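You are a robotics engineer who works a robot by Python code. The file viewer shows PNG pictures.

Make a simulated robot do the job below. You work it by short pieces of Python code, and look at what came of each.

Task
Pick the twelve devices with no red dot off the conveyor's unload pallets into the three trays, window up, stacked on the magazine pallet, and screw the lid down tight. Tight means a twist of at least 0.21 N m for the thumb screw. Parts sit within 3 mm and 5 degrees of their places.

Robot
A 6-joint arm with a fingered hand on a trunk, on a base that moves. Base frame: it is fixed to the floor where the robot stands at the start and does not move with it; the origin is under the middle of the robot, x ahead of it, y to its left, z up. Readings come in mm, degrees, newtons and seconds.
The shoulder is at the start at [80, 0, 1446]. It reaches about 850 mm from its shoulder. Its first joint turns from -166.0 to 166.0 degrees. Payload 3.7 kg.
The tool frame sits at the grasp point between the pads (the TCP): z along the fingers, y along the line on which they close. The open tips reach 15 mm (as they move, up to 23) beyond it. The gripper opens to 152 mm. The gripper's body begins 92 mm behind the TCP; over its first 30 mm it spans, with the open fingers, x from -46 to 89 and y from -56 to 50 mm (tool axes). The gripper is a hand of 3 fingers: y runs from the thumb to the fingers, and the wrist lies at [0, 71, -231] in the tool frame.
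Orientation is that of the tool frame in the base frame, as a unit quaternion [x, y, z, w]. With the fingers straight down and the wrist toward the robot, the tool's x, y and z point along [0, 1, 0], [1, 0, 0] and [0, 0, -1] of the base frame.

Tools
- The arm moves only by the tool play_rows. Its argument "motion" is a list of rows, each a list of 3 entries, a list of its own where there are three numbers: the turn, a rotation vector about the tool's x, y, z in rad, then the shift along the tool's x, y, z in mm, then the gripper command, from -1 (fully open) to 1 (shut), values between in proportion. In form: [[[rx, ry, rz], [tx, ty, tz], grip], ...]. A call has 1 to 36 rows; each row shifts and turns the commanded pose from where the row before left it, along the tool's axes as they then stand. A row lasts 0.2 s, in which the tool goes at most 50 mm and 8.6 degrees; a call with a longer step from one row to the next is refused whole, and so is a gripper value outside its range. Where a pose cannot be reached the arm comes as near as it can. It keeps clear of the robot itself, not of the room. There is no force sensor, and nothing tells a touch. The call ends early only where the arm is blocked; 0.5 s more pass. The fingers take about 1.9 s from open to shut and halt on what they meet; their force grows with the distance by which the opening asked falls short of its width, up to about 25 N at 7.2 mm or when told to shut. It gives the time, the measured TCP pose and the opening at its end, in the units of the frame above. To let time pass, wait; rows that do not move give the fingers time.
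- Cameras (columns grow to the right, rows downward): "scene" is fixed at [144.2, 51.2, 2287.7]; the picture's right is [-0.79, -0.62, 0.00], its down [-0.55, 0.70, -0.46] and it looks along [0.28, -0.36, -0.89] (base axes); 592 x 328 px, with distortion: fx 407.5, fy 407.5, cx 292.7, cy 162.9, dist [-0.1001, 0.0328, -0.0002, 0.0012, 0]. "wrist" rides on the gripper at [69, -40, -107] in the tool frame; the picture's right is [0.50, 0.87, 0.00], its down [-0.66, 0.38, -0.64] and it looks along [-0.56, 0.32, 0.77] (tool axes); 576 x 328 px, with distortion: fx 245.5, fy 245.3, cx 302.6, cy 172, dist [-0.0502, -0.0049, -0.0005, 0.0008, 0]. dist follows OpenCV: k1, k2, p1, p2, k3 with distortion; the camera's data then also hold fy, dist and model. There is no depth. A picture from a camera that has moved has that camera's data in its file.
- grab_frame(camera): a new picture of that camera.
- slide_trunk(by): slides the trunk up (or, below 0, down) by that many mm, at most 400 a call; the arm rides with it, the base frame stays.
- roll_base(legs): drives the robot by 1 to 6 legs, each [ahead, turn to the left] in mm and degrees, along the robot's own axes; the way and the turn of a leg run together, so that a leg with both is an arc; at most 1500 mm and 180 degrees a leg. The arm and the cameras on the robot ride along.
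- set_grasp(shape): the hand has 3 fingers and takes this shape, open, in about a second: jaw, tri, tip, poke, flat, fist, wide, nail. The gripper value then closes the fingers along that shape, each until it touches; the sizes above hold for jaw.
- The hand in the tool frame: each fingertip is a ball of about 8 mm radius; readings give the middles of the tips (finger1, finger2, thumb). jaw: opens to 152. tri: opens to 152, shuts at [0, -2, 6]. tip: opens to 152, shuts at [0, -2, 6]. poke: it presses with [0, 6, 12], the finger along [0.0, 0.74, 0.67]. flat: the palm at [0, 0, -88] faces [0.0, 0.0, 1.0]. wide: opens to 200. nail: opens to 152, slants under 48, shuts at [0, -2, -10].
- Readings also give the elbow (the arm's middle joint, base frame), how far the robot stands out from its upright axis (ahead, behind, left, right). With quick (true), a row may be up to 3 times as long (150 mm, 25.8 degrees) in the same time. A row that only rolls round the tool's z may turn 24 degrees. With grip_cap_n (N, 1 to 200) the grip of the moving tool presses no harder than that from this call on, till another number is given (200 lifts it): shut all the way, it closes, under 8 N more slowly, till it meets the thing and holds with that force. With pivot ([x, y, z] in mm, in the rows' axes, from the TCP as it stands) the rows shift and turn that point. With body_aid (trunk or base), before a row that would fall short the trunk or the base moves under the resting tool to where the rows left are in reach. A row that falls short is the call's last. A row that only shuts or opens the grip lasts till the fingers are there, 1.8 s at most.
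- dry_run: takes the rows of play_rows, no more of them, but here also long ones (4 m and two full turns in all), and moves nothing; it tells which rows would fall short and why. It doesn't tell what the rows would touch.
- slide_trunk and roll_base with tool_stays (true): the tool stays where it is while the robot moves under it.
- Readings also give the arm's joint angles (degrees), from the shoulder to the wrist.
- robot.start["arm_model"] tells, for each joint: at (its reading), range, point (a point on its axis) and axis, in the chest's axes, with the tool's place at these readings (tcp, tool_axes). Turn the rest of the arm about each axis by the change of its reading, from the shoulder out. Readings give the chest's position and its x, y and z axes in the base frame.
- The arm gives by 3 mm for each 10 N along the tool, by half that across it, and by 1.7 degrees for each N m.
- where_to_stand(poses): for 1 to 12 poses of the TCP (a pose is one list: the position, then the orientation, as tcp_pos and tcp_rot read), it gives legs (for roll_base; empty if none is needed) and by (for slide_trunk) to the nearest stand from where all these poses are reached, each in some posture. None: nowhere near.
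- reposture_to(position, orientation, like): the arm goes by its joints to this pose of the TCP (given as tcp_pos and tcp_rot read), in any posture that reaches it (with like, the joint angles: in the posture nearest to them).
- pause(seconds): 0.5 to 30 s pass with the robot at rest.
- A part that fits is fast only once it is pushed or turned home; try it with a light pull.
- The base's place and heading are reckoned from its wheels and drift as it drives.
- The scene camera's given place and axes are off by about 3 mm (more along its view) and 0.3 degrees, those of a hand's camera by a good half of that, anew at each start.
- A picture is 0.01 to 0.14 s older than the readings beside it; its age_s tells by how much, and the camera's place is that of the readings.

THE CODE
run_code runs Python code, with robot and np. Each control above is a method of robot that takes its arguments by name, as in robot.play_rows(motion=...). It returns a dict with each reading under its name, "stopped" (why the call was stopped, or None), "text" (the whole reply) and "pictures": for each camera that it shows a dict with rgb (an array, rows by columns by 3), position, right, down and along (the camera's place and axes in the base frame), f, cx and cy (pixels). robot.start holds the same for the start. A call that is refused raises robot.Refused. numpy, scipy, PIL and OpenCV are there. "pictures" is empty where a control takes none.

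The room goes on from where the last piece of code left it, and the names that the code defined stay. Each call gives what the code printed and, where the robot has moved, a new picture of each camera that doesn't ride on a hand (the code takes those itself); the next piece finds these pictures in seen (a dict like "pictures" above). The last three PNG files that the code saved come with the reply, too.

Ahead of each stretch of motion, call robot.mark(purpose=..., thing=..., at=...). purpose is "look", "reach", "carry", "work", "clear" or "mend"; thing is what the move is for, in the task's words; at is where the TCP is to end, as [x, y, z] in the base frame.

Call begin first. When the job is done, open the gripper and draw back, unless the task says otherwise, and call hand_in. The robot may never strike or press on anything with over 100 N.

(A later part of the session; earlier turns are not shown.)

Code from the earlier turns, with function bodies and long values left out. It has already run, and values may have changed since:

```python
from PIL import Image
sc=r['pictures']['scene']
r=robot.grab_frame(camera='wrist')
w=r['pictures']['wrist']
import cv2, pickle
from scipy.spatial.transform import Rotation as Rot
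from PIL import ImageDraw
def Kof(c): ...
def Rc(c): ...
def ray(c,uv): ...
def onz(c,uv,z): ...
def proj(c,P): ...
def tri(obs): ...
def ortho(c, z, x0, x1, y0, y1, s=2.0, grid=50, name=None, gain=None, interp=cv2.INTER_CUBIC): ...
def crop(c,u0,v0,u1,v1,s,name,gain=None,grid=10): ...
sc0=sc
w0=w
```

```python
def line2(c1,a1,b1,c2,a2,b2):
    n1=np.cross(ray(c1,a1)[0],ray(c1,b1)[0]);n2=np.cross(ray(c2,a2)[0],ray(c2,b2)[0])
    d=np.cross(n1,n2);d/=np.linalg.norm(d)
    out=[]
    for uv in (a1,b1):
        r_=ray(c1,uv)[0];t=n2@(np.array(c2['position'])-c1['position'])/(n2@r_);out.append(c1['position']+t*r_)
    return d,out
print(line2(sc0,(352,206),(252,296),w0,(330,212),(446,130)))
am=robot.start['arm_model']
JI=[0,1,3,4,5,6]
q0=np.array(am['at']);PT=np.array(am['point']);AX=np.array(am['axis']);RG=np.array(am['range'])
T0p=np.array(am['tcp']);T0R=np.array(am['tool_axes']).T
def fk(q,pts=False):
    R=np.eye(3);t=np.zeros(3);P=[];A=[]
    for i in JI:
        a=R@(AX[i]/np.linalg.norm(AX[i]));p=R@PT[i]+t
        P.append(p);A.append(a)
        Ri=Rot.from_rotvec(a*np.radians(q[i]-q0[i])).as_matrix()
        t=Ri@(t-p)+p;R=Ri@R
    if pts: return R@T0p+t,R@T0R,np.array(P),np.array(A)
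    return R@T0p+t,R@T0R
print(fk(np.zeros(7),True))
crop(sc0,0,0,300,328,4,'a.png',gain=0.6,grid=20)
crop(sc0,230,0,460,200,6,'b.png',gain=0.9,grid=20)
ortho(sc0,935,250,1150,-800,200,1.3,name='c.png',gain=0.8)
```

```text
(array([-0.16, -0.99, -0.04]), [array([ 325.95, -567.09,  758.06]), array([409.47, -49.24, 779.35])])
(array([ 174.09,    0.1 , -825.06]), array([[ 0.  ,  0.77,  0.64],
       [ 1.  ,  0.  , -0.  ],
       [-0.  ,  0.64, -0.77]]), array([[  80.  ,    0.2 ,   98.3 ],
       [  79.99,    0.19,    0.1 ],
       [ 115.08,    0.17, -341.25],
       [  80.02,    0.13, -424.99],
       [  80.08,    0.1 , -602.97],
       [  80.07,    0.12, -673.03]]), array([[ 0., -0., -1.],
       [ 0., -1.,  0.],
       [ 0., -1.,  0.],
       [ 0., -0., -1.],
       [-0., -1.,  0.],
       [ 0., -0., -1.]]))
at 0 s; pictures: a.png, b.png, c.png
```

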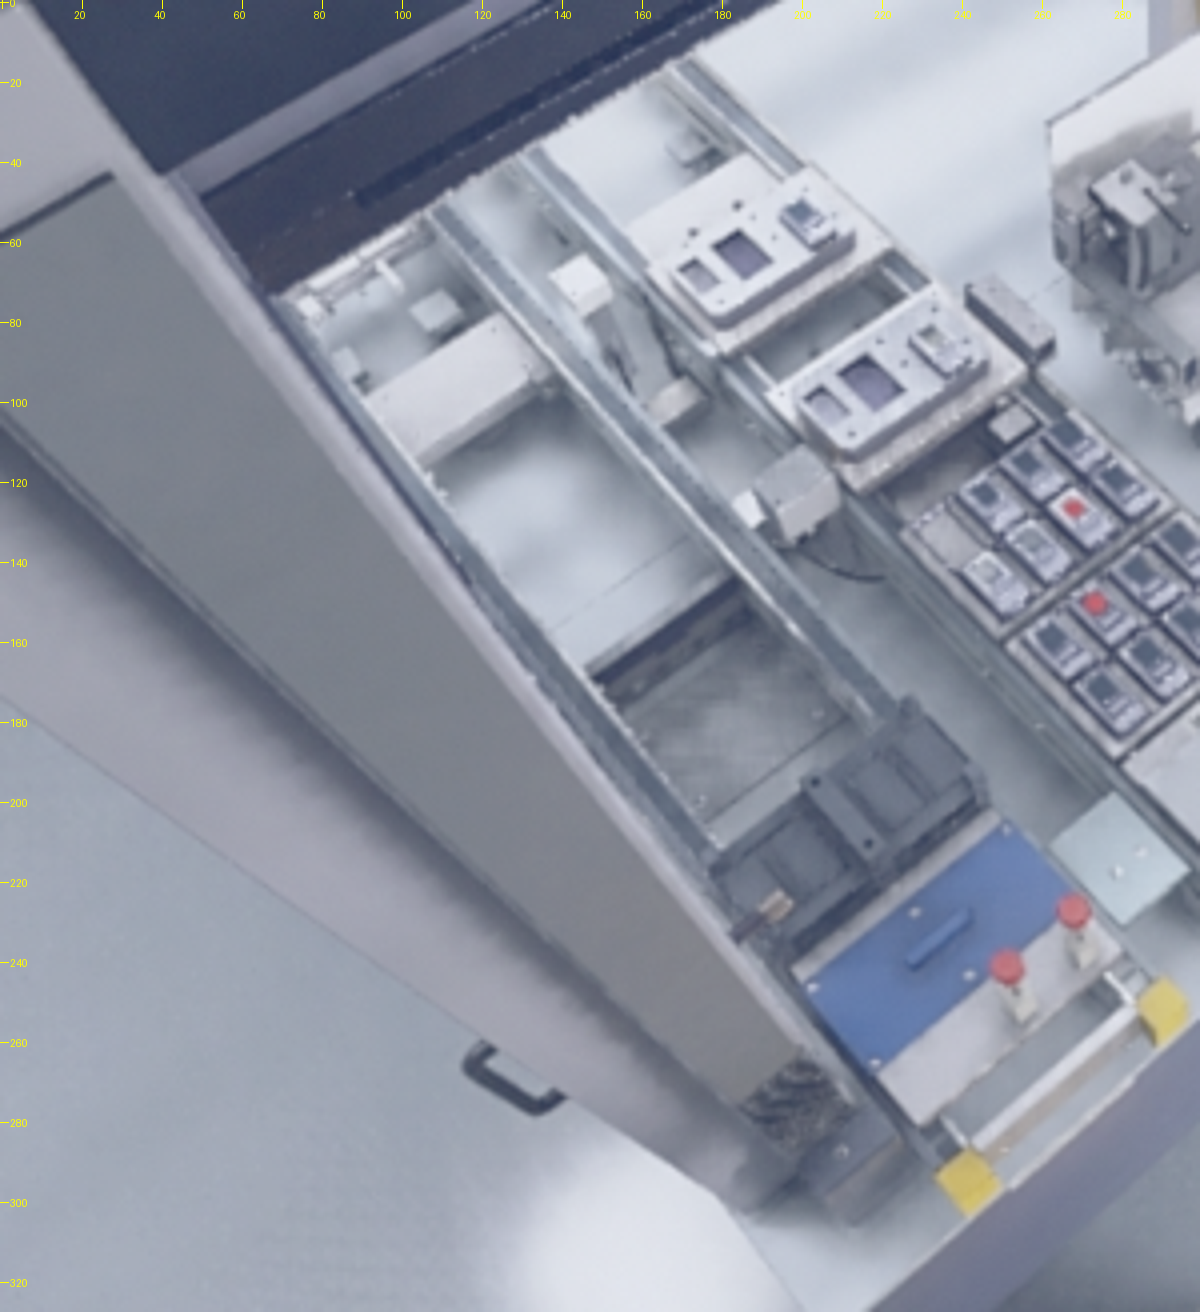

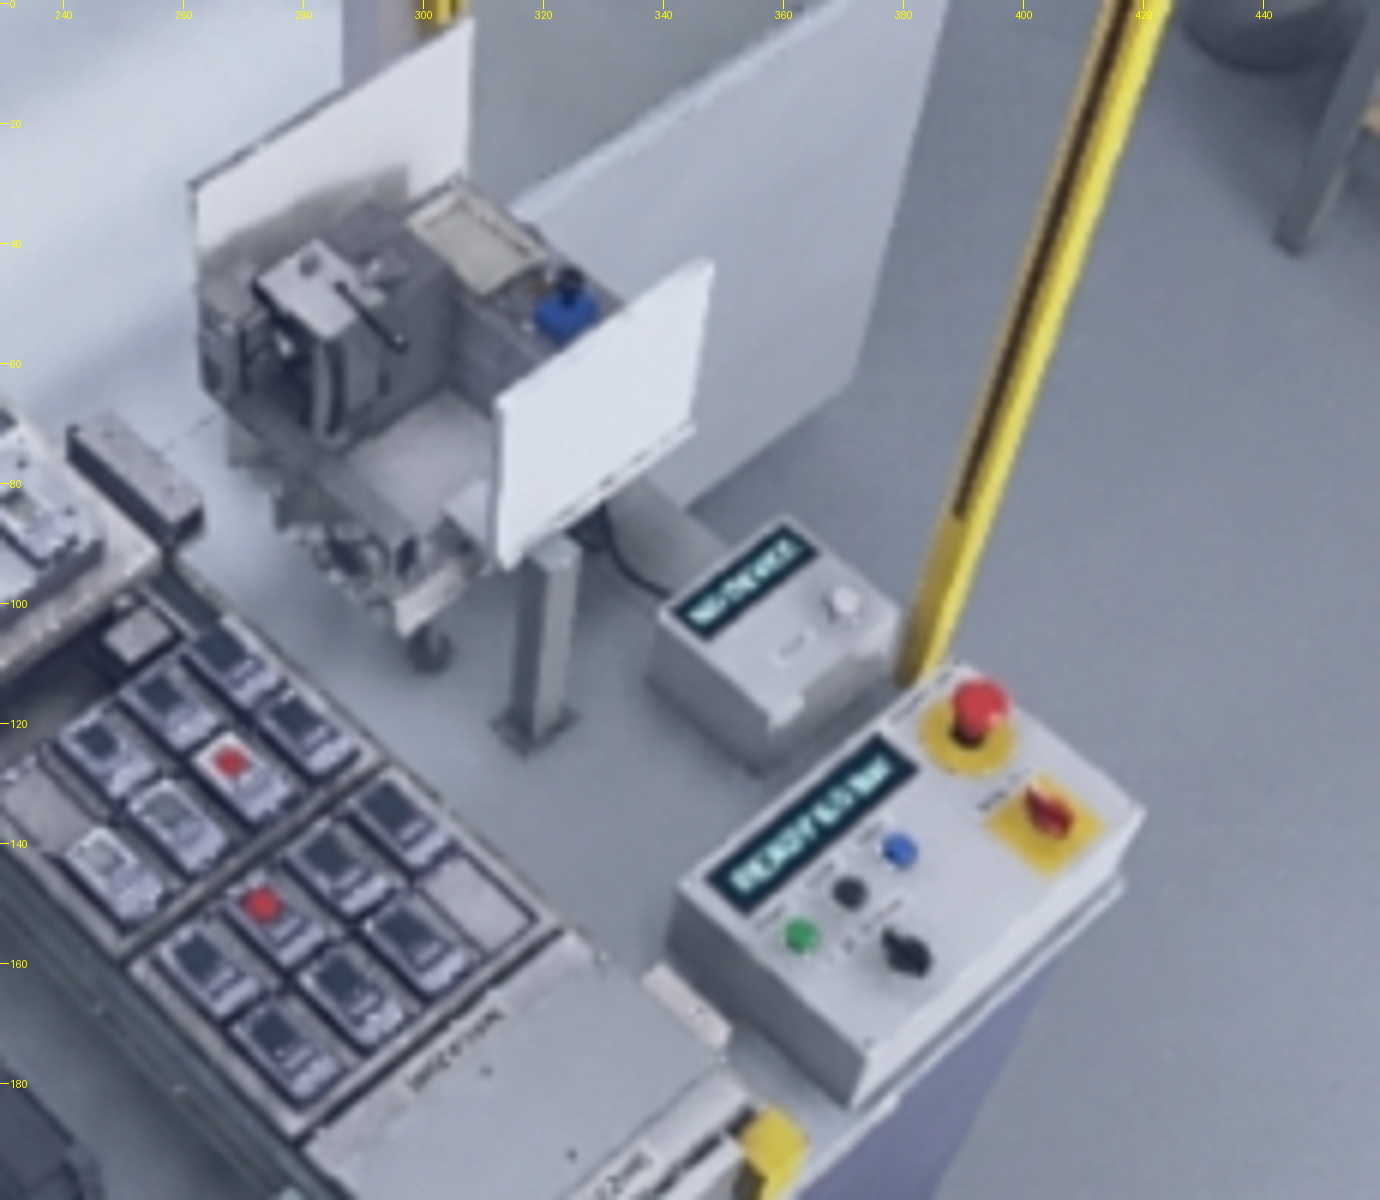

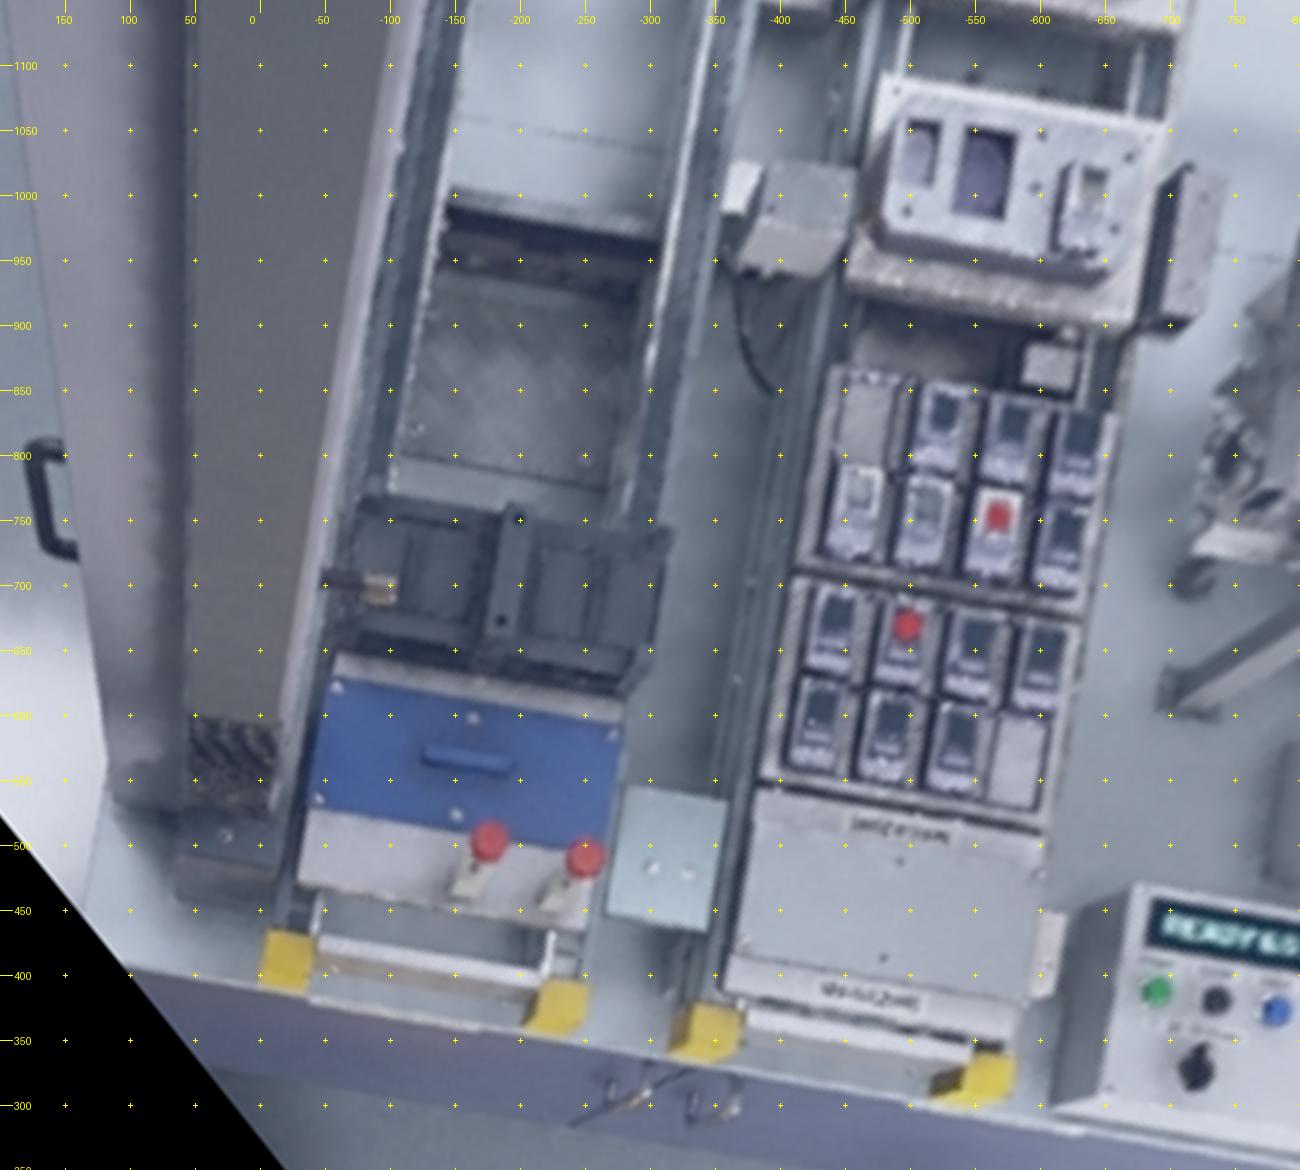

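```python
TH=np.radians(-9.2)
def M(p):
    p=np.array(p,float);R=Rot.from_euler('z',-TH).as_matrix();return p@R.T
for a,b in [((332.5,235),(400,125)),((317.5,248),(440,97))]:
    P,e=tri([(sc0,a),(w0,b)]);print(P,M(P),e)
print('floor line',M(onz(w0,[(404,0),(366,45),(277,143)],0)))
print('bench edge',M(onz(sc0,[(352,206),(252,296),(416,148)],770)))
for z in (1500,1550,1600,1650): print(z,onz(sc0,[(400,305),(422,327),(340,327)],z))
from scipy.optimize import least_squares
def ik(p,R,qi):
    def f(x):
        q=np.zeros(7);q[JI]=x;pp,RR=fk(q)
        return np.r_[pp-p,200*Rot.from_matrix(RR@R.T).as_rotvec()]
    lo=RG[JI,0];hi=RG[JI,1]
    s=least_squares(f,np.clip(np.array(qi,float)[JI],lo+.01,hi-.01),bounds=(lo,hi))
    q=np.zeros(7);q[JI]=s.x;return q,np.linalg.norm(s.fun)
crop(sc0,280,190,460,328,7,'a.png',gain=0.6,grid=20)
print(robot.where_to_stand(poses=[[803,-628,935,0.6,0.6,0.37,0.37],[710,-192,975,1,0,0,0]])['text'])
```

```text
[ 325.28 -447.2   697.26] [ 392.6  -389.44  697.26] [array([ 0.9, -1.6]), array([ 2.1, -3.8])]
[ 343.59 -369.3   697.34] [ 398.21 -309.62  697.34] [array([ 0.9, -2.6]), array([ 2.5, -6.3])]
floor line [[ 462.08 -155.79    0.  ]
 [ 471.19 -356.96    0.  ]
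 [ 467.58 -979.29    0.  ]]
bench edge [[ 410.25 -503.14  770.  ]
 [ 413.8    16.51  770.  ]
 [ 405.46 -900.61  770.  ]]
1500 [[  53.44 -158.44 1500.  ]
 [  -0.22 -149.5  1500.  ]
 [ 120.14  -57.92 1500.  ]]
1550 [[  59.2  -145.13 1550.  ]
 [   8.94 -136.77 1550.  ]
 [ 121.67  -51.   1550.  ]]
1600 [[  64.96 -131.83 1600.  ]
 [  18.11 -124.03 1600.  ]
 [ 123.19  -44.07 1600.  ]]
1650 [[  70.73 -118.52 1650.  ]
 [  27.28 -111.29 1650.  ]
 [ 124.72  -37.14 1650.  ]]
legs: [[0.0, -78.7], [382.4, 0.0], [0.0, 78.7]]
by: -300.0
at 0 s; pictures: scene, a.png
```

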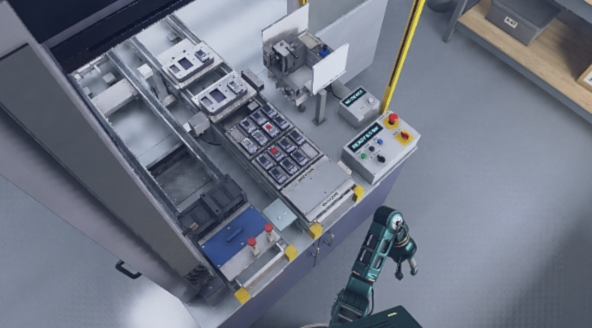

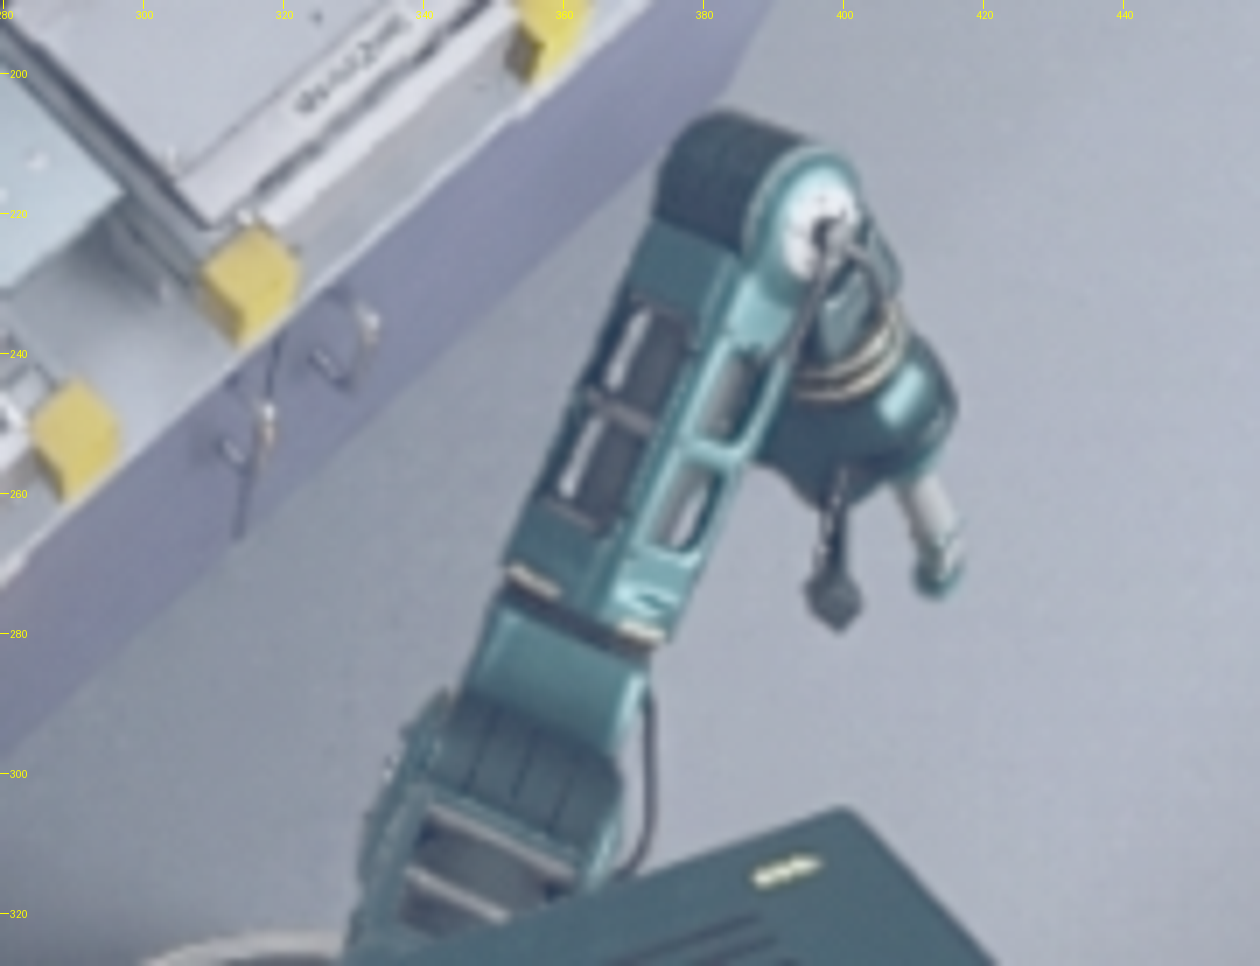

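```python
for z in (200,300,400,600): 
    P=onz(sc0,[(300,327),(312,323),(328,322.5)],z);print(z,P,np.linalg.norm(P[:,:2],axis=1))
print(onz(sc0,[(430,327),(500,327),(591,327),(591,200)],0))
RM=Rot.from_euler('z',TH).as_matrix()
def B(p): return np.array(p,float)@RM.T
def Rtool(yaw=0,tilt=0,side=0):
    # machine frame. yaw 0: tool x=-u, y=+v, z down. tilt>0: fingers point forward(+u); side>0: fingers point to +v
    R0=np.array([[-1,0,0],[0,1,0],[0,0,-1.]]).T
    return Rot.from_euler('x',side,degrees=True).as_matrix()@Rot.from_euler('y',-tilt,degrees=True).as_matrix()@Rot.from_euler('z',yaw,degrees=True).as_matrix()@R0
def test(p,R,stand,zc,qi=[0,25,0,87,-43,-100,-95]):
    q,e=ik(np.array(p,float)-[stand[0],stand[1],zc],R,qi)
    _,_,P,_=fk(q,True);off=np.array([stand[0],stand[1],zc])
    return np.round(q),round(e,1),'elb',np.round(P[2]+off),'wr',np.round(P[4]+off)
st=(130,-310)
for nm,p,R,zc in [('tray',(731,-76,985),Rtool(0,10),1330),('tray0',(731,-76,985),Rtool(0,0),1260),('mag',(524,-408,950),Rtool(0,10),1446),('mag',(524,-408,950),Rtool(0,0),1446),('mag',(524,-408,1000),Rtool(0,0),1446),('mag',(524,-408,1000),Rtool(0,0),1330),('mag25',(524,-408,1000),Rtool(0,25),1330),('far',(893,-491,935),Rtool(0,27),1200),('row3',(820,-491,935),Rtool(0,15),1250),('row2',(737,-491,935),Rtool(0,0),1330),
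  ('lid',(583,-68,945),Rtool(90,0),1400),('lid',(583,-68,945),Rtool(-90,0),1400),('maglid',(524,-408,1010),Rtool(90,0),1400),('maglid',(524,-408,1010),Rtool(-90,0),1400),('farB',(893,-491,935),Rtool(90,10),1200)]:
    print(nm,test(p,R,st,zc))
for yaw in range(-180,181,30): print(yaw,test((490,-408,1020),Rtool(yaw),st,1446,[0,25,0,87,0,-80,np.clip(-95-yaw*0,-170,170)]))
```

```text
200 [[ 233.35 -119.14  200.  ]
 [ 198.79 -169.76  200.  ]
 [ 138.8  -219.37  200.  ]] [262.   261.42 259.59]
300 [[ 229.08 -110.98  300.  ]
 [ 196.18 -159.18  300.  ]
 [ 139.05 -206.41  300.  ]] [254.54 252.63 248.88]
400 [[ 224.81 -102.82  400.  ]
 [ 193.56 -148.59  400.  ]
 [ 139.31 -193.45  400.  ]] [247.2  244.02 238.39]
600 [[ 216.27  -86.5   600.  ]
 [ 188.33 -127.43  600.  ]
 [ 139.83 -167.53  600.  ]] [232.92 227.39 218.22]
[[ -309.95  -557.72     0.  ]
 [ -619.23  -787.2      0.  ]
 [-1036.33 -1092.99     0.  ]
 [ -768.53 -1836.78     0.  ]]
tray (array([ -32.,   58.,    0.,   47.,  -43., -115.,  -69.]), np.float64(0.0), 'elb', array([ 470., -145., 1178.]), 'wr', array([ 691.,   -5., 1212.]))
tray0 (array([ -30.,   77.,    0.,   21.,  -38., -115.,  -71.]), np.float64(0.5), 'elb', array([ 504., -138., 1216.]), 'wr', array([ 732.,   -5., 1215.]))
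mag (array([   6.,   -2.,    0.,  116.,  -39.,  -97., -103.]), np.float64(0.0), 'elb', array([ 232., -312., 1104.]), 'wr', array([ 484., -337., 1177.]))
mag (array([   5.,    4.,    0.,  109.,  -41., -105., -109.]), np.float64(0.0), 'elb', array([ 271., -315., 1108.]), 'wr', array([ 524., -337., 1181.]))
mag (array([   5.,    7.,    0.,  117.,  -44., -113., -117.]), np.float64(0.0), 'elb', array([ 289., -317., 1112.]), 'wr', array([ 524., -337., 1231.]))
mag (array([   3.,   12.,    0.,  132.,  -52., -115., -133.]), np.float64(50.4), 'elb', array([ 313., -316., 1003.]), 'wr', array([ 495., -326., 1194.]))
mag25 (array([   7.,    5.,    0.,  147.,  -41., -115., -119.]), np.float64(1.2), 'elb', array([ 274., -318.,  993.]), 'wr', array([ 427., -337., 1208.]))
far (array([ 11.,  67.,   0.,  40., -36., -76., -92.]), np.float64(0.0), 'elb', array([ 532., -371., 1099.]), 'wr', array([ 788., -420., 1140.]))
row3 (array([  11.,   57.,    0.,   55.,  -36.,  -89., -103.]), np.float64(0.0), 'elb', array([ 509., -370., 1093.]), 'wr', array([ 760., -420., 1158.]))
row2 (array([  12.,   48.,    0.,   58.,  -39.,  -95., -109.]), np.float64(0.0), 'elb', array([ 481., -367., 1128.]), 'wr', array([ 737., -420., 1166.]))
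lid (array([ -39.,   18.,    0.,   99.,  -24.,  -85., -146.]), np.float64(0.0), 'elb', array([ 318., -223., 1086.]), 'wr', array([ 512.,  -68., 1176.]))
lid (array([ -29.,   65.,    0.,    2.,   19., -110.,   28.]), np.float64(32.8), 'elb', array([ 496., -154., 1290.]), 'wr', array([ 696.,  -45., 1157.]))
maglid (array([  11.,    3.,    0.,  136.,   -3.,  -97., -172.]), np.float64(78.7), 'elb', array([ 260., -319., 1061.]), 'wr', array([ 455., -356., 1235.]))
maglid (array([  18.,   -9.,    0.,  128.,  -15., -115.,  -29.]), np.float64(162.6), 'elb', array([ 191., -304., 1058.]), 'wr', array([ 426., -380., 1152.]))
farB (array([  11.,   84.,    0.,    2.,  -12.,  -36., -172.]), np.float64(60.1), 'elb', array([ 547., -377., 1198.]), 'wr', array([ 800., -427., 1143.]))
-180 (array([-147.,  -66.,    0.,  139.,  -38.,  -94., -120.]), np.float64(183.8), 'elb', array([ 460., -471., 1275.]), 'wr', array([ 258., -341., 1166.]))
-150 (array([  21.,   -9.,    0.,  126.,   29., -115.,   59.]), np.float64(120.9), 'elb', array([ 194., -304., 1103.]), 'wr', array([ 427., -392., 1192.]))
-120 (array([  18.,  -14.,    0.,  127.,    8., -115.,   17.]), np.float64(147.2), 'elb', array([ 162., -294., 1107.]), 'wr', array([ 404., -375., 1176.]))
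-90 (array([  20.,  -13.,    0.,  127.,  -15., -115.,  -31.]), np.float64(142.5), 'elb', array([ 169., -295., 1106.]), 'wr', array([ 407., -383., 1180.]))
-60 (array([  16.,   -7.,    0.,  125.,  -34., -115.,  -69.]), np.float64(109.0), 'elb', array([ 205., -308., 1103.]), 'wr', array([ 442., -377., 1198.]))
-30 (array([  10.,   -1.,    0.,  124.,  -45., -115.,  -97.]), np.float64(58.7), 'elb', array([ 241., -315., 1104.]), 'wr', array([ 475., -354., 1221.]))
0 (array([   6.,    3.,    0.,  127.,  -45., -115., -121.]), np.float64(5.1), 'elb', array([ 264., -315., 1107.]), 'wr', array([ 486., -338., 1247.]))
30 (array([   9.,   -1.,    0.,  133.,  -31., -102., -143.]), np.float64(0.0), 'elb', array([ 237., -314., 1104.]), 'wr', array([ 455., -347., 1251.]))
60 (array([  16.,   -4.,    0.,  136.,   -9.,  -92., -170.]), np.float64(0.0), 'elb', array([ 218., -312., 1103.]), 'wr', array([ 429., -373., 1251.]))
90 (array([   4.,  -11.,    0.,  138.,  -13.,  -83., -172.]), np.float64(76.7), 'elb', array([ 178., -308., 1104.]), 'wr', array([ 409., -323., 1232.]))
120 (array([ -18.,  -30.,    0.,  140.,  -28.,  -60., -172.]), np.float64(147.4), 'elb', array([  79., -353., 1132.]), 'wr', array([ 324., -272., 1189.]))
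150 (array([ -54.,  -53.,    0.,  146.,  -42.,  -54., -172.]), np.float64(194.9), 'elb', array([  61., -511., 1212.]), 'wr', array([ 218., -299., 1194.]))
180 (array([-147.,  -66.,    0.,  139.,  -38.,  -94., -120.]), np.float64(183.8), 'elb', array([ 460., -471., 1275.]), 'wr', array([ 258., -341., 1166.]))
at 0 s; pictures: none, as the robot has not moved
```

```python
from scipy.spatial.transform import Slerp
S=dict(robot.start);PICS={};LOG=[]
def upd(r):
    global S
    if 'tcp_pos' in r: S=r;LOG.append({k:v for k,v in r.items() if k not in('pictures','text')})
    return r
def pose():
    return M(S['tcp_pos']),RM.T@Rot.from_quat(S['tcp_rot']).as_matrix()
def angles(R):
    # inverse of Rtool: yaw, tilt, side
    R0=np.array([[-1,0,0],[0,1,0],[0,0,-1.]]).T
    a=Rot.from_matrix(R@R0.T).as_euler('XYZ',degrees=True);return np.array([a[2],-a[1],a[0]])
def show():
    p,R=pose();print('t',S['time_s'],'p',p,'yaw/tilt/side',angles(R),'gap',S['finger_gap'],'q',S['joint angles'],'chest',M(S['chest position']),'stop',S['stopped']);print('  tips',S['fingertips'])
def mcam(c):
    c=dict(c)
    for k in('position','right','down','along'): c[k]=M(c[k])
    return c
def snap(name,cam='wrist',s=2,gain=None,save=True):
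    c=mcam(robot.grab_frame(camera=cam)['pictures'][cam]);c['S']={k:v for k,v in S.items() if k not in('pictures','text')};PICS[name]=c
    im=c['rgb']
    if gain: im=(255*(im/255.)**gain).astype(np.uint8)
    if save: Image.fromarray(im).resize((im.shape[1]*s,im.shape[0]*s),Image.BICUBIC).save(name+'.png')
    return c
PICS['s0']=mcam(sc0);PICS['w0']=mcam(w0)
GR=[-1.0]
def dense(way,blend=25):
    # way: list of (p,R,grip,speed mm/row); corners rounded
    P=[np.array(w_[0],float) for w_ in way];Rs=Rot.from_matrix([w_[1] for w_ in way]);G=[w_[2] for w_ in way]
    n=len(way)-1;sl=Slerp(np.arange(n+1),Rs)
    L=[max(np.linalg.norm(P[i+1]-P[i]),1e-6) for i in range(n)]
    s=np.linspace(0,n,n*200+1);pp=np.array([np.interp(s,np.arange(n+1),np.array(P)[:,k]) for k in range(3)]).T
    for i in range(1,n):
        b=min(blend if len(way[i])<5 else way[i][4],L[i-1]*.5,L[i]*.5)
        if b<=0.01: continue
        a0=i-b/L[i-1];a1=i+b/L[i];A=P[i]+(P[i-1]-P[i])*b/L[i-1];C=P[i]+(P[i+1]-P[i])*b/L[i]
        m=(s>=a0)&(s<=a1);t=np.where(s[m]<i,.5*(s[m]-a0)/(i-a0),.5+.5*(s[m]-i)/(a1-i))[:,None]
        pp[m]=(1-t)**2*A+2*t*(1-t)*P[i]+t*t*C
    sp=np.array([way[min(int(np.ceil(x-1e-9)),n) if x>0 else 1][3] for x in s])
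    return s,pp,sl(s),np.interp(s,np.arange(n+1),G),sp
def plan(way,blend=25,wmax=7.5,start=None,g0=None,acc=22,gmax=0.2):
    p0,R0=start if start is not None else pose()
    way=[(p0,R0,GR[0] if g0 is None else g0,0)]+list(way)
    s,pp,RR,gg,sp=dense(way,blend)
    dl=np.linalg.norm(np.diff(pp,axis=0),axis=1);da=np.degrees((RR[:-1].inv()*RR[1:]).magnitude());dg=abs(np.diff(gg))
    d=np.maximum(dl,da*45/wmax)+1e-9
    dt=np.maximum.reduce([dl/sp[1:],da/wmax,dg/gmax])+1e-9
    v=d/dt;v[0]=min(v[0],6);v[-1]=min(v[-1],4)
    for i in range(1,len(v)): v[i]=min(v[i],np.sqrt(v[i-1]**2+2*acc*d[i]))
    for i in range(len(v)-2,-1,-1): v[i]=min(v[i],np.sqrt(v[i+1]**2+2*acc*d[i]))
    T=np.r_[0,np.cumsum(d/v)];N=max(1,int(np.ceil(T[-1]-.05)))
    ss=np.interp(np.arange(N+1)*T[-1]/N,T,s)
    Pn=np.array([np.interp(ss,s,pp[:,k]) for k in range(3)]).T;Rn=Slerp(s,RR)(np.clip(ss,0,s[-1])).as_matrix();Gn=np.interp(ss,s,gg)
    return Pn,Rn,Gn
def torows(Pn,Rn,Gn):
    return [[Rot.from_matrix(Rn[i].T@Rn[i+1]).as_rotvec().tolist(),(Rn[i].T@(Pn[i+1]-Pn[i])).tolist(),float(np.clip(Gn[i+1],-1,1))] for i in range(len(Pn)-1)]
def chest():
    return M(S['chest position']),RM.T@np.array(S['chest axes']).T
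def check(Pn,Rn,Gn=None,dz=0,verbose=False,q=None):
    c,A=chest();c=c+[0,0,dz];q=np.array(S['joint angles'] if q is None else q,float);worst=0;Q=[];E=[]
    for p,R in zip(Pn,Rn):
        q,e=ik(A.T@(p-c),A.T@R,q);worst=max(worst,e);Q.append(q)
        _,_,P,_=fk(q,True);E.append(A@P[2]+c)
        if verbose: print(np.round(p),np.round(q),round(e,1),'elb',np.round(E[-1]))
    Q=np.array(Q);print('rows',len(Pn)-1,'ik err %.1f'%worst,'qmin',Q.min(0).round(),'qmax',Q.max(0).round(),'elbow zmin',np.round(E[int(np.argmin([e[2] for e in E]))]))
    return worst,Q
def play(pl,**kw):
    rows=torows(*pl)
    for i in range(0,len(rows),36):
        r=upd(robot.play_rows(motion=rows[i:i+36],**kw));GR[0]=rows[i:i+36][-1][2]
        if r['stopped']: print('STOPPED',r['stopped'],r['text']);break
    return r
def mark(purpose,thing,p): robot.mark(purpose=purpose,thing=thing,at=[float(x) for x in B(p)])
show()
way=[((310,-310,1050),Rtool(-42,8,-8),-0.4,48,80),((400,-150,1090),Rtool(0,18),0.2,48)]
pl=plan(way);check(*pl,verbose=True)
print(robot.dry_run(motion=torows(*pl))['text'])
```

```text
t 0.0 p [ 166.89 -400.57  988.  ] yaw/tilt/side [-80.88  -0.07  -0.09] gap 151.9 q [77.7, 24.9, 0.0, 87.4, -43.7, -114.6, -95.8] chest [  -0.11    0.69 1446.  ] stop None
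  tips [[72.8, 41.9, 5.9], [-73.2, 42.0, 4.9], [0.4, -84.1, 6.1]]
[ 167. -401.  988.] [  78.   25.    0.   87.  -44. -115.  -96.] 0.0 elb [ 144. -151. 1152.]
[ 175. -395.  992.] [  76.   24.    0.   90.  -44. -115.  -97.] 0.0 elb [ 145. -145. 1149.]
[ 196. -382. 1001.] [  73.   22.    0.   96.  -44. -115. -100.] 0.0 elb [ 150. -130. 1142.]
[ 223. -365. 1012.] [  69.   20.    0.  102.  -44. -114. -104.] 0.0 elb [ 154. -113. 1136.]
[ 249. -349. 1023.] [  64.   18.    0.  107.  -44. -114. -107.] 0.0 elb [ 158.  -99. 1132.]
[ 274. -331. 1034.] [  59.   16.    0.  112.  -44. -113. -109.] 0.0 elb [ 161.  -85. 1128.]
[ 296. -311. 1044.] [  55.   14.    0.  117.  -44. -112. -112.] 0.0 elb [ 162.  -72. 1124.]
[ 317. -288. 1053.] [  51.   13.    0.  121.  -43. -111. -115.] 0.0 elb [ 163.  -60. 1122.]
[ 336. -262. 1062.] [  47.   12.    0.  125.  -41. -111. -118.] 0.0 elb [ 162.  -50. 1119.]
[ 352. -234. 1069.] [  43.   11.    0.  129.  -39. -111. -120.] 0.0 elb [ 160.  -40. 1117.]
[ 368. -206. 1076.] [  38.   10.    0.  132.  -37. -111. -122.] 0.0 elb [ 159.  -31. 1116.]
[ 384. -178. 1083.] [  34.    9.    0.  134.  -35. -111. -124.] 0.0 elb [ 160.  -23. 1115.]
[ 396. -157. 1088.] [  31.    9.    0.  136.  -34. -110. -125.] 0.0 elb [ 161.  -19. 1115.]
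[ 400. -150. 1090.] [  30.    9.    0.  136.  -34. -110. -126.] 0.0 elb [ 162.  -17. 1115.]
rows 13 ik err 0.0 qmin [  30.    9.    0.   87.  -44. -115. -126.] qmax [  78.   25.    0.  136.  -34. -110.  -96.] elbow zmin [ 161.  -19. 1115.]
every row is in reach
fingertips at the last pose, as now bent (base frame): [[311.0, -158.0, 1062.0], [448.0, -180.0, 1107.0], [359.0, -294.0, 1084.0]]
at 0 s; pictures: scene
```

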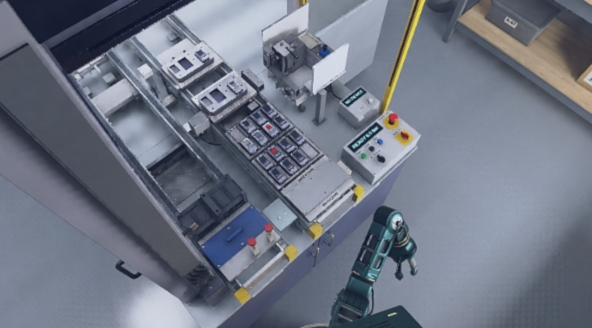

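```python
mark('look','trays, lid and thumb screws',way[-1][0])
play(pl);show()
c=snap('w1',s=3)
c=snap('s1','scene',save=False)
```

```text
t 3.1 p [ 400.56 -147.66 1089.2 ] yaw/tilt/side [ 0.05 18.12  0.2 ] gap 58.4 q [29.4, 8.7, 0.0, 136.4, -33.6, -110.2, -125.4] chest [  -0.13    0.79 1446.  ] stop None
  tips [[30.0, 16.6, 5.1], [-30.1, 16.6, 5.5], [-0.6, -36.5, 4.6]]
at 3 s; pictures: scene, w1.png
```

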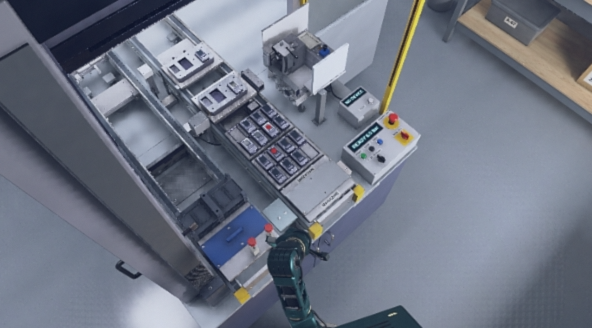

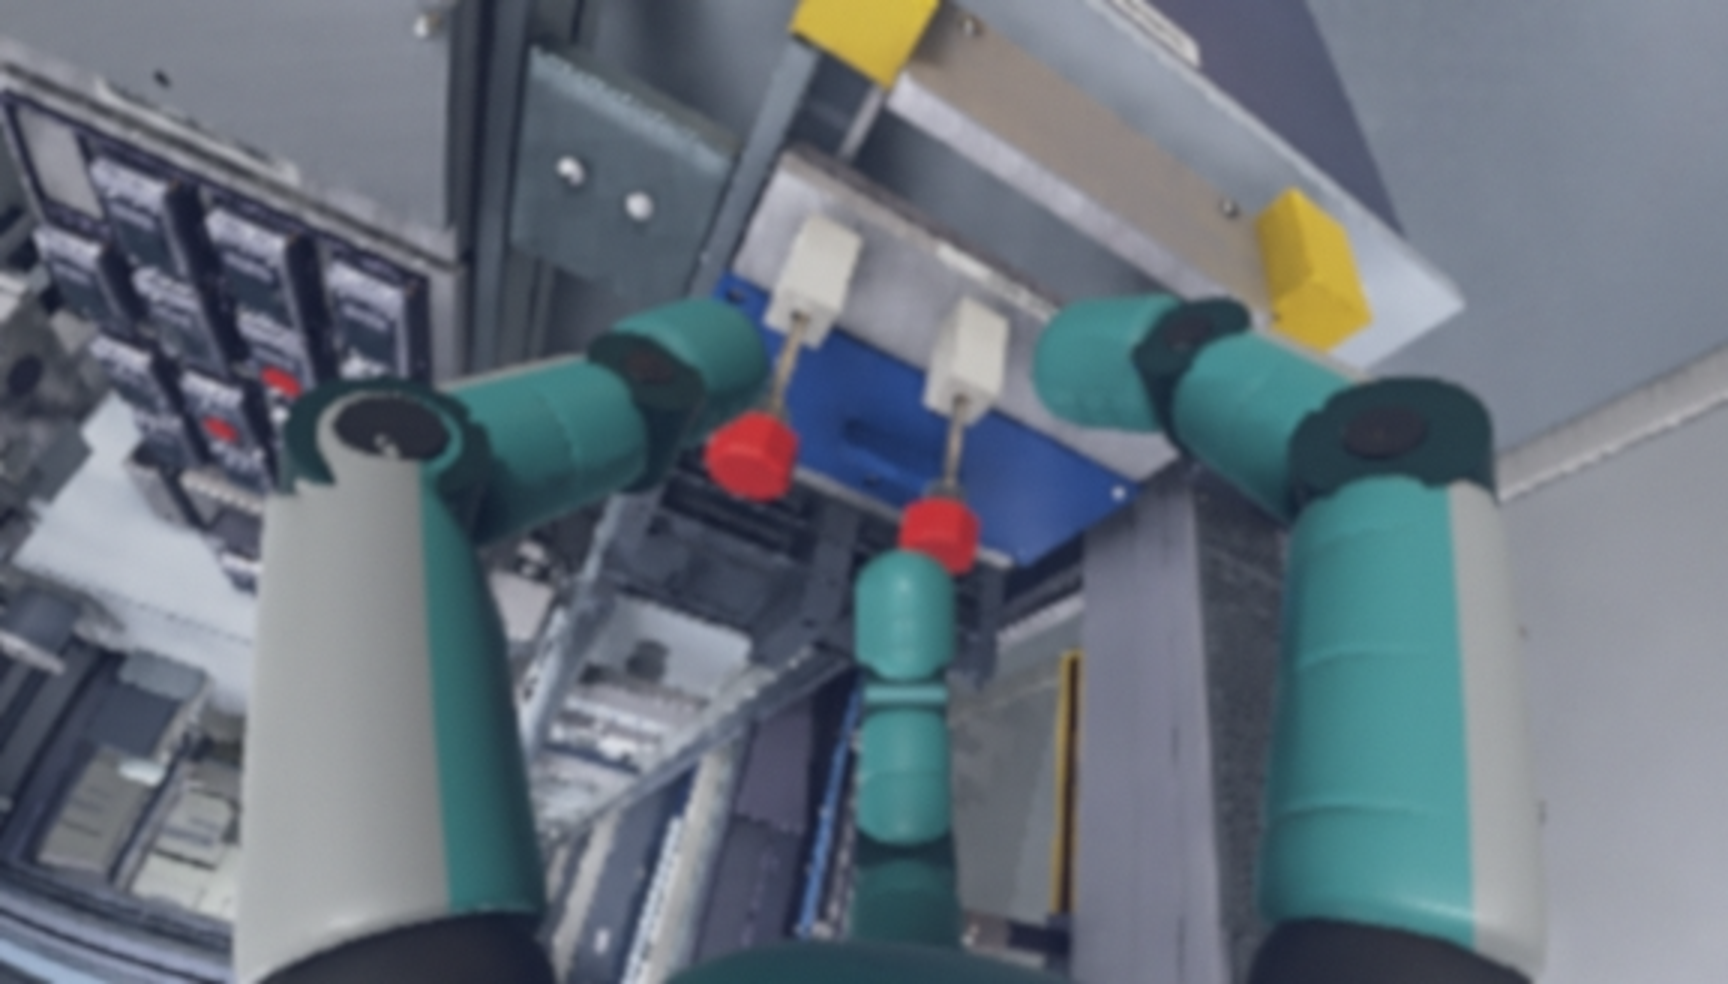

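```python
w1=PICS['w1'];s0=PICS['s0']
crop(w1,190,50,400,260,7,'a.png',gain=0.6)
crop(w1,0,0,170,200,7,'b.png',gain=0.7)
for nm,a,b in [('knobR top',(267.8,226.8),(250,155)),('knobL top',(251.3,241),(312.7,181)),('red1',(273.3,150.3),(93.5,127)),('red2',(268.4,126.6),(73.5,143)),('maghole near',(324.7,191.8),(53.5,26)),('screw a',(284.8,212.3),(190,57)),('screw b',(279,217.2),(213,68.5)),('lidhole FL',(202.5,246.3),(340,185.5)),('lidhole NL',(218.2,265),(373,164))]:
    print(nm,tri([(s0,a),(w1,b)]))
```

```text
knobR top (array([ 499.61, -158.02, 1030.63]), [array([ 0.8, -1.5]), array([5.8, 0.2])])
knobL top (array([ 501.35,  -87.03, 1027.78]), [array([ 0.3, -1.5]), array([ 4.3, -0.7])])
red1 (array([ 732.98, -386.97,  946.4 ]), [array([ 1.4, -0.6]), array([3.9, 1.7])])
red2 (array([ 825.53, -441.77,  946.26]), [array([ 1.1, -0.4]), array([2.8, 1.1])])
maghole near (array([ 477.29, -368.83, 1003.37]), [array([-5. ,  0.8]), array([-19.7, -16. ])])
screw a (array([ 530.81, -260.88,  913.31]), [array([ 1.4, -1.1]), array([5.3, 2.4])])
screw b (array([ 533.13, -233.29,  909.41]), [array([ 1.1, -1.1]), array([4.5, 1.4])])
lidhole FL (array([632.96,  36.42, 920.29]), [array([ 0.2, -1.7]), array([ 3. , -0.6])])
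lidhole NL (array([545.58,  37.72, 918.03]), [array([-0.1, -1.4]), array([ 2.7, -0.9])])
at 3 s; pictures: a.png, b.png
```

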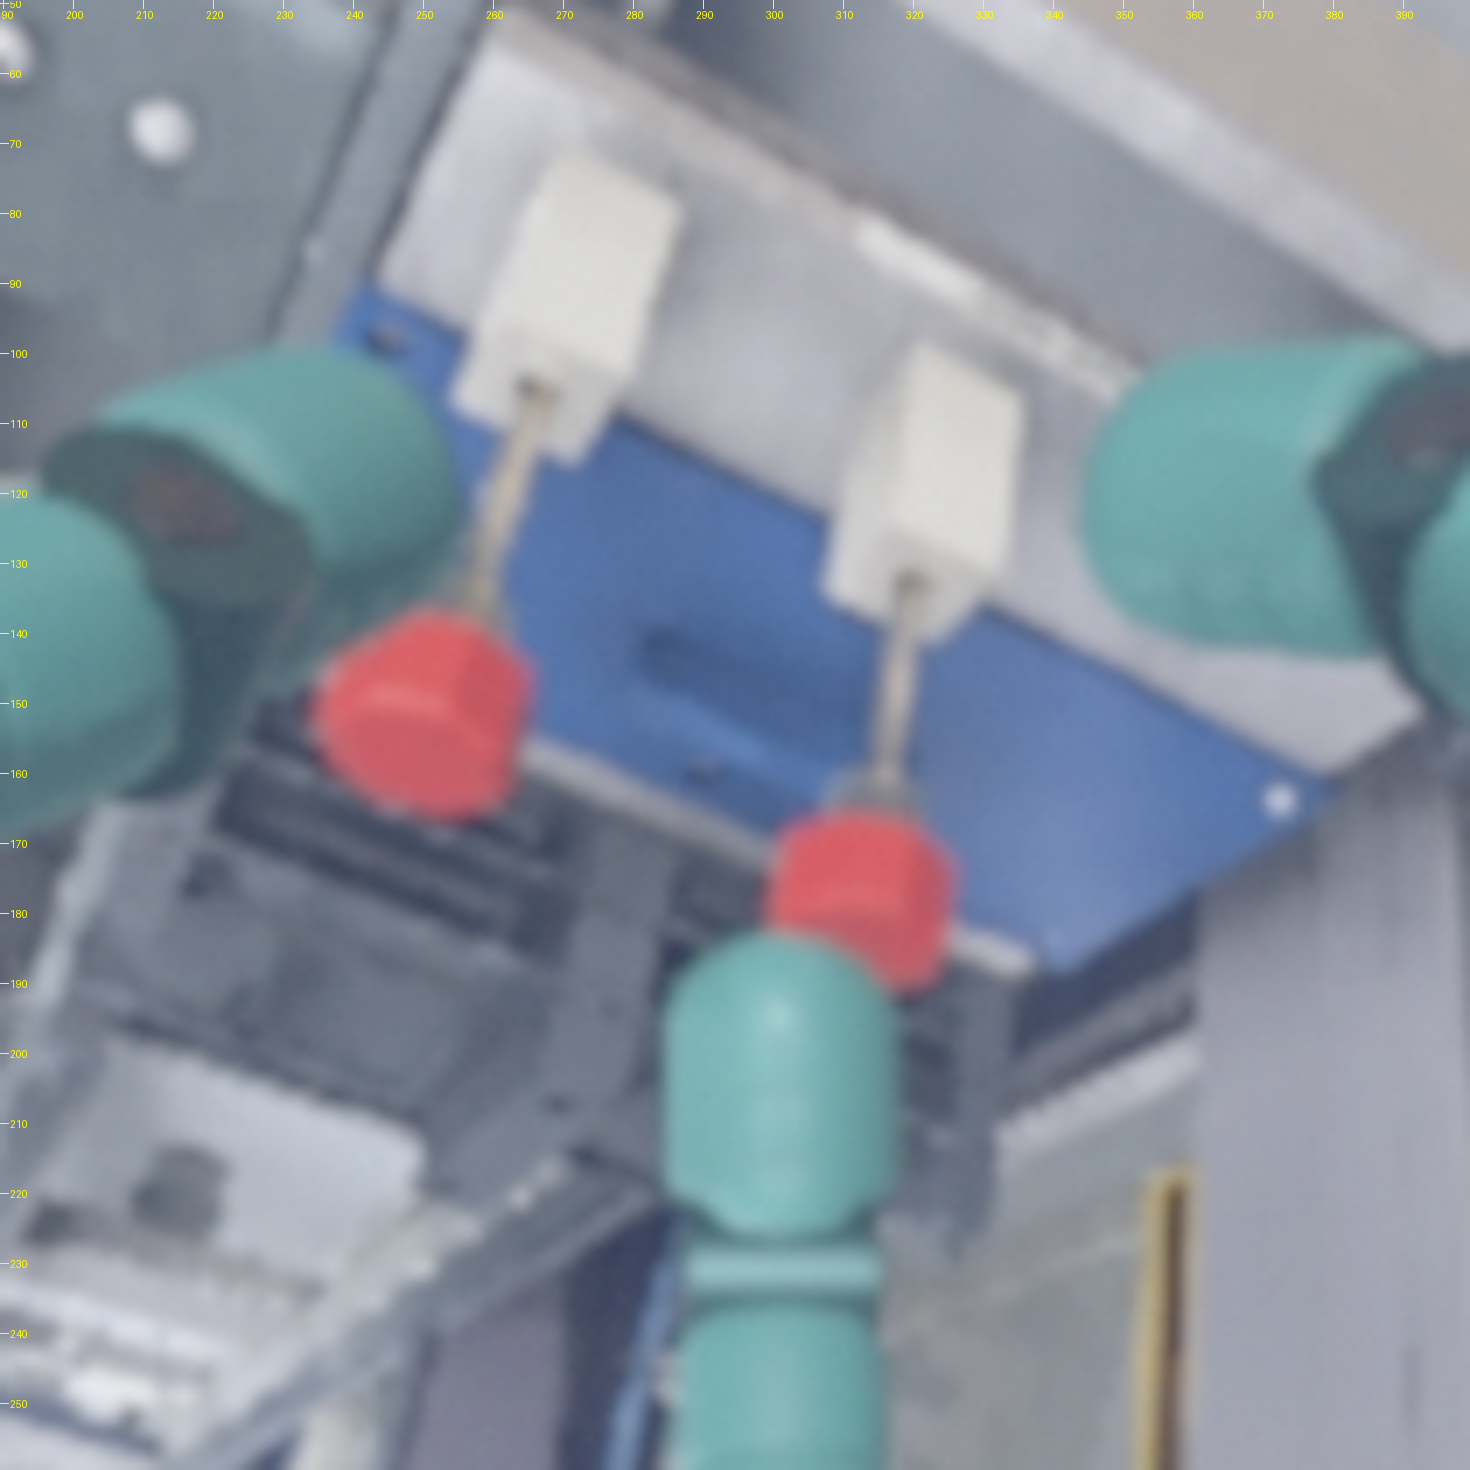

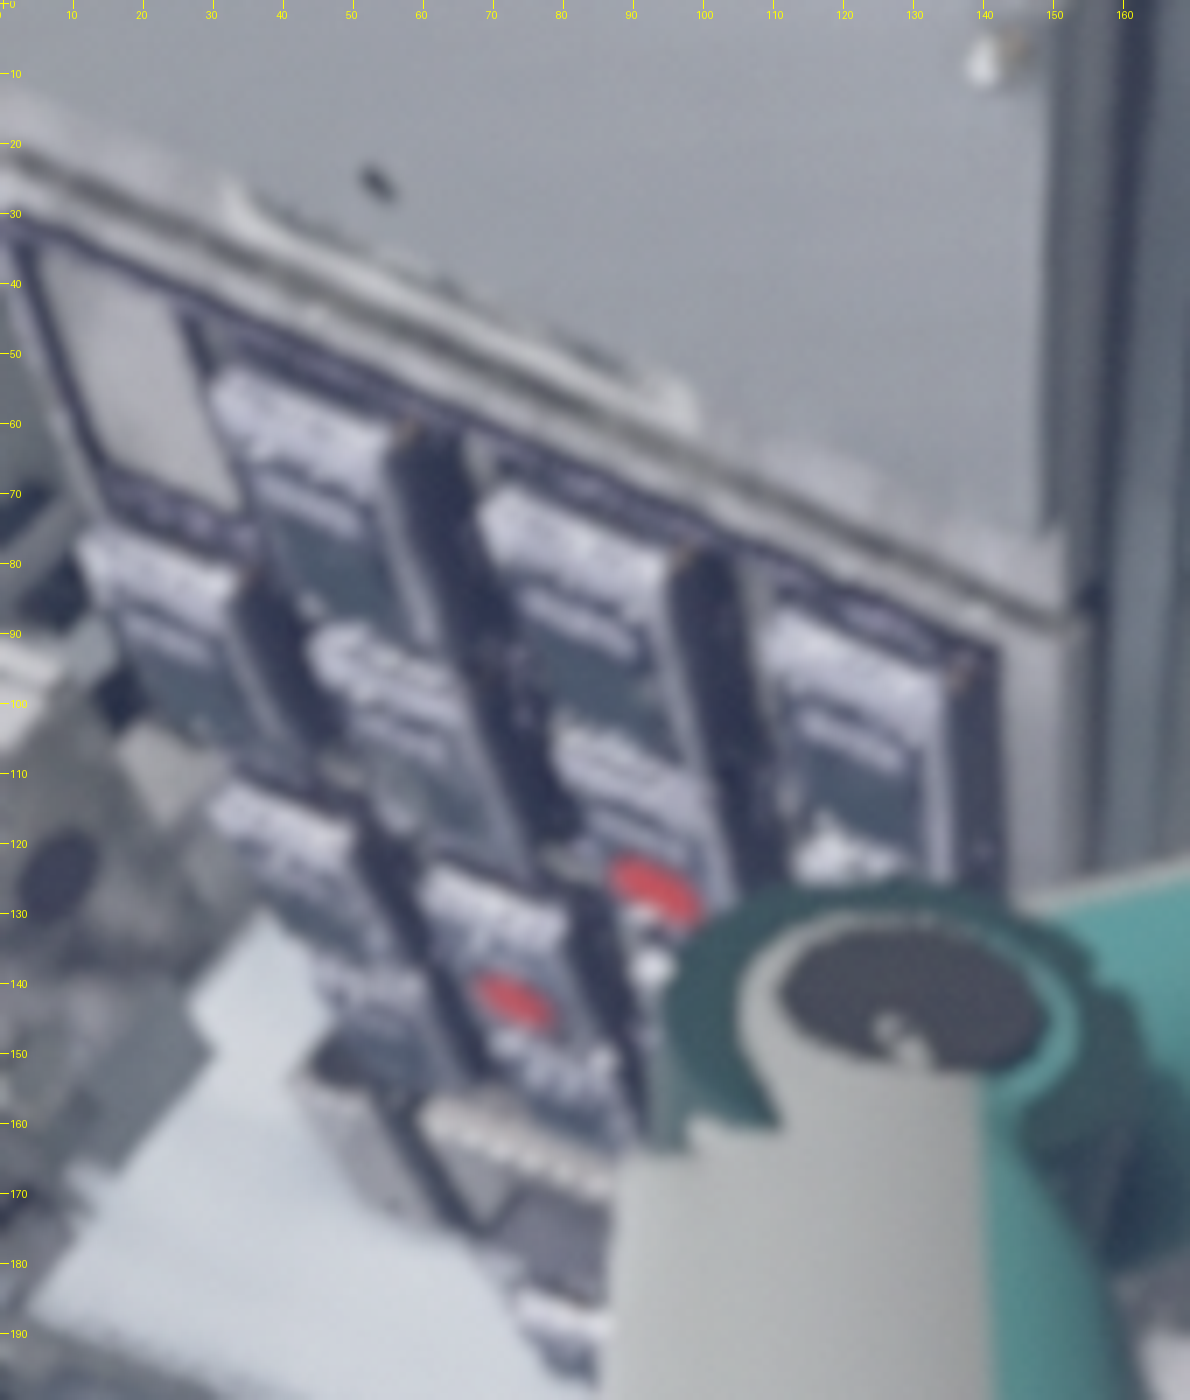

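```python
def tcam(c):
    s=c['S'] if 'S' in c else robot.start
    p=M(s['tcp_pos']);R=RM.T@Rot.from_quat(s['tcp_rot']).as_matrix()
    d=dict(c);d['position']=R.T@(c['position']-p)
    for k in('right','down','along'): d[k]=R.T@c[k]
    return d
def thumbview(c,x,name,s=8):
    t=tcam(c);Y=np.arange(-110,20,1/s);Z=np.arange(-90,25,1/s);YY,ZZ=np.meshgrid(Y,Z)
    uv=proj(t,np.c_[np.full(YY.size,x),YY.ravel(),ZZ.ravel()]).astype(np.float32)
    im=cv2.remap(c['rgb'],uv[:,0].reshape(YY.shape),uv[:,1].reshape(YY.shape),cv2.INTER_CUBIC);im=(255*(im/255.)**.7).astype(np.uint8)
    I=Image.fromarray(im);D=ImageDraw.Draw(I)
    for y in range(-110,20,10):
        D.text(((y+110)*s,0),str(y),fill=(255,255,0))
        for z in range(-90,25,10): D.ellipse([(y+110)*s-1,(z+90)*s-1,(y+110)*s+1,(z+90)*s+1],fill=(255,255,0))
    for z in range(-90,25,10): D.text((0,(z+90)*s),str(z),fill=(255,255,0))
    tp=(c['S'] if 'S' in c else robot.start)['fingertips'][2]
    D.ellipse([(tp[1]-8+110)*s,(tp[2]-8+90)*s,(tp[1]+8+110)*s,(tp[2]+8+90)*s],outline=(255,0,0))
    I.save(name)
print(tcam(w1)['position'],Rc(tcam(w1)));print(tcam(PICS['w0'])['position'])
thumbview(w1,0,'a.png');thumbview(w1,9,'b.png');thumbview(PICS['w0'],0,'c.png')
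```

```text
[  69.14  -41.41 -106.83] [[ 0.5   0.87  0.  ]
 [-0.66  0.38 -0.64]
 [-0.56  0.32  0.77]]
[  68.59  -40.05 -106.64]
at 3 s; pictures: a.png, b.png, c.png
```

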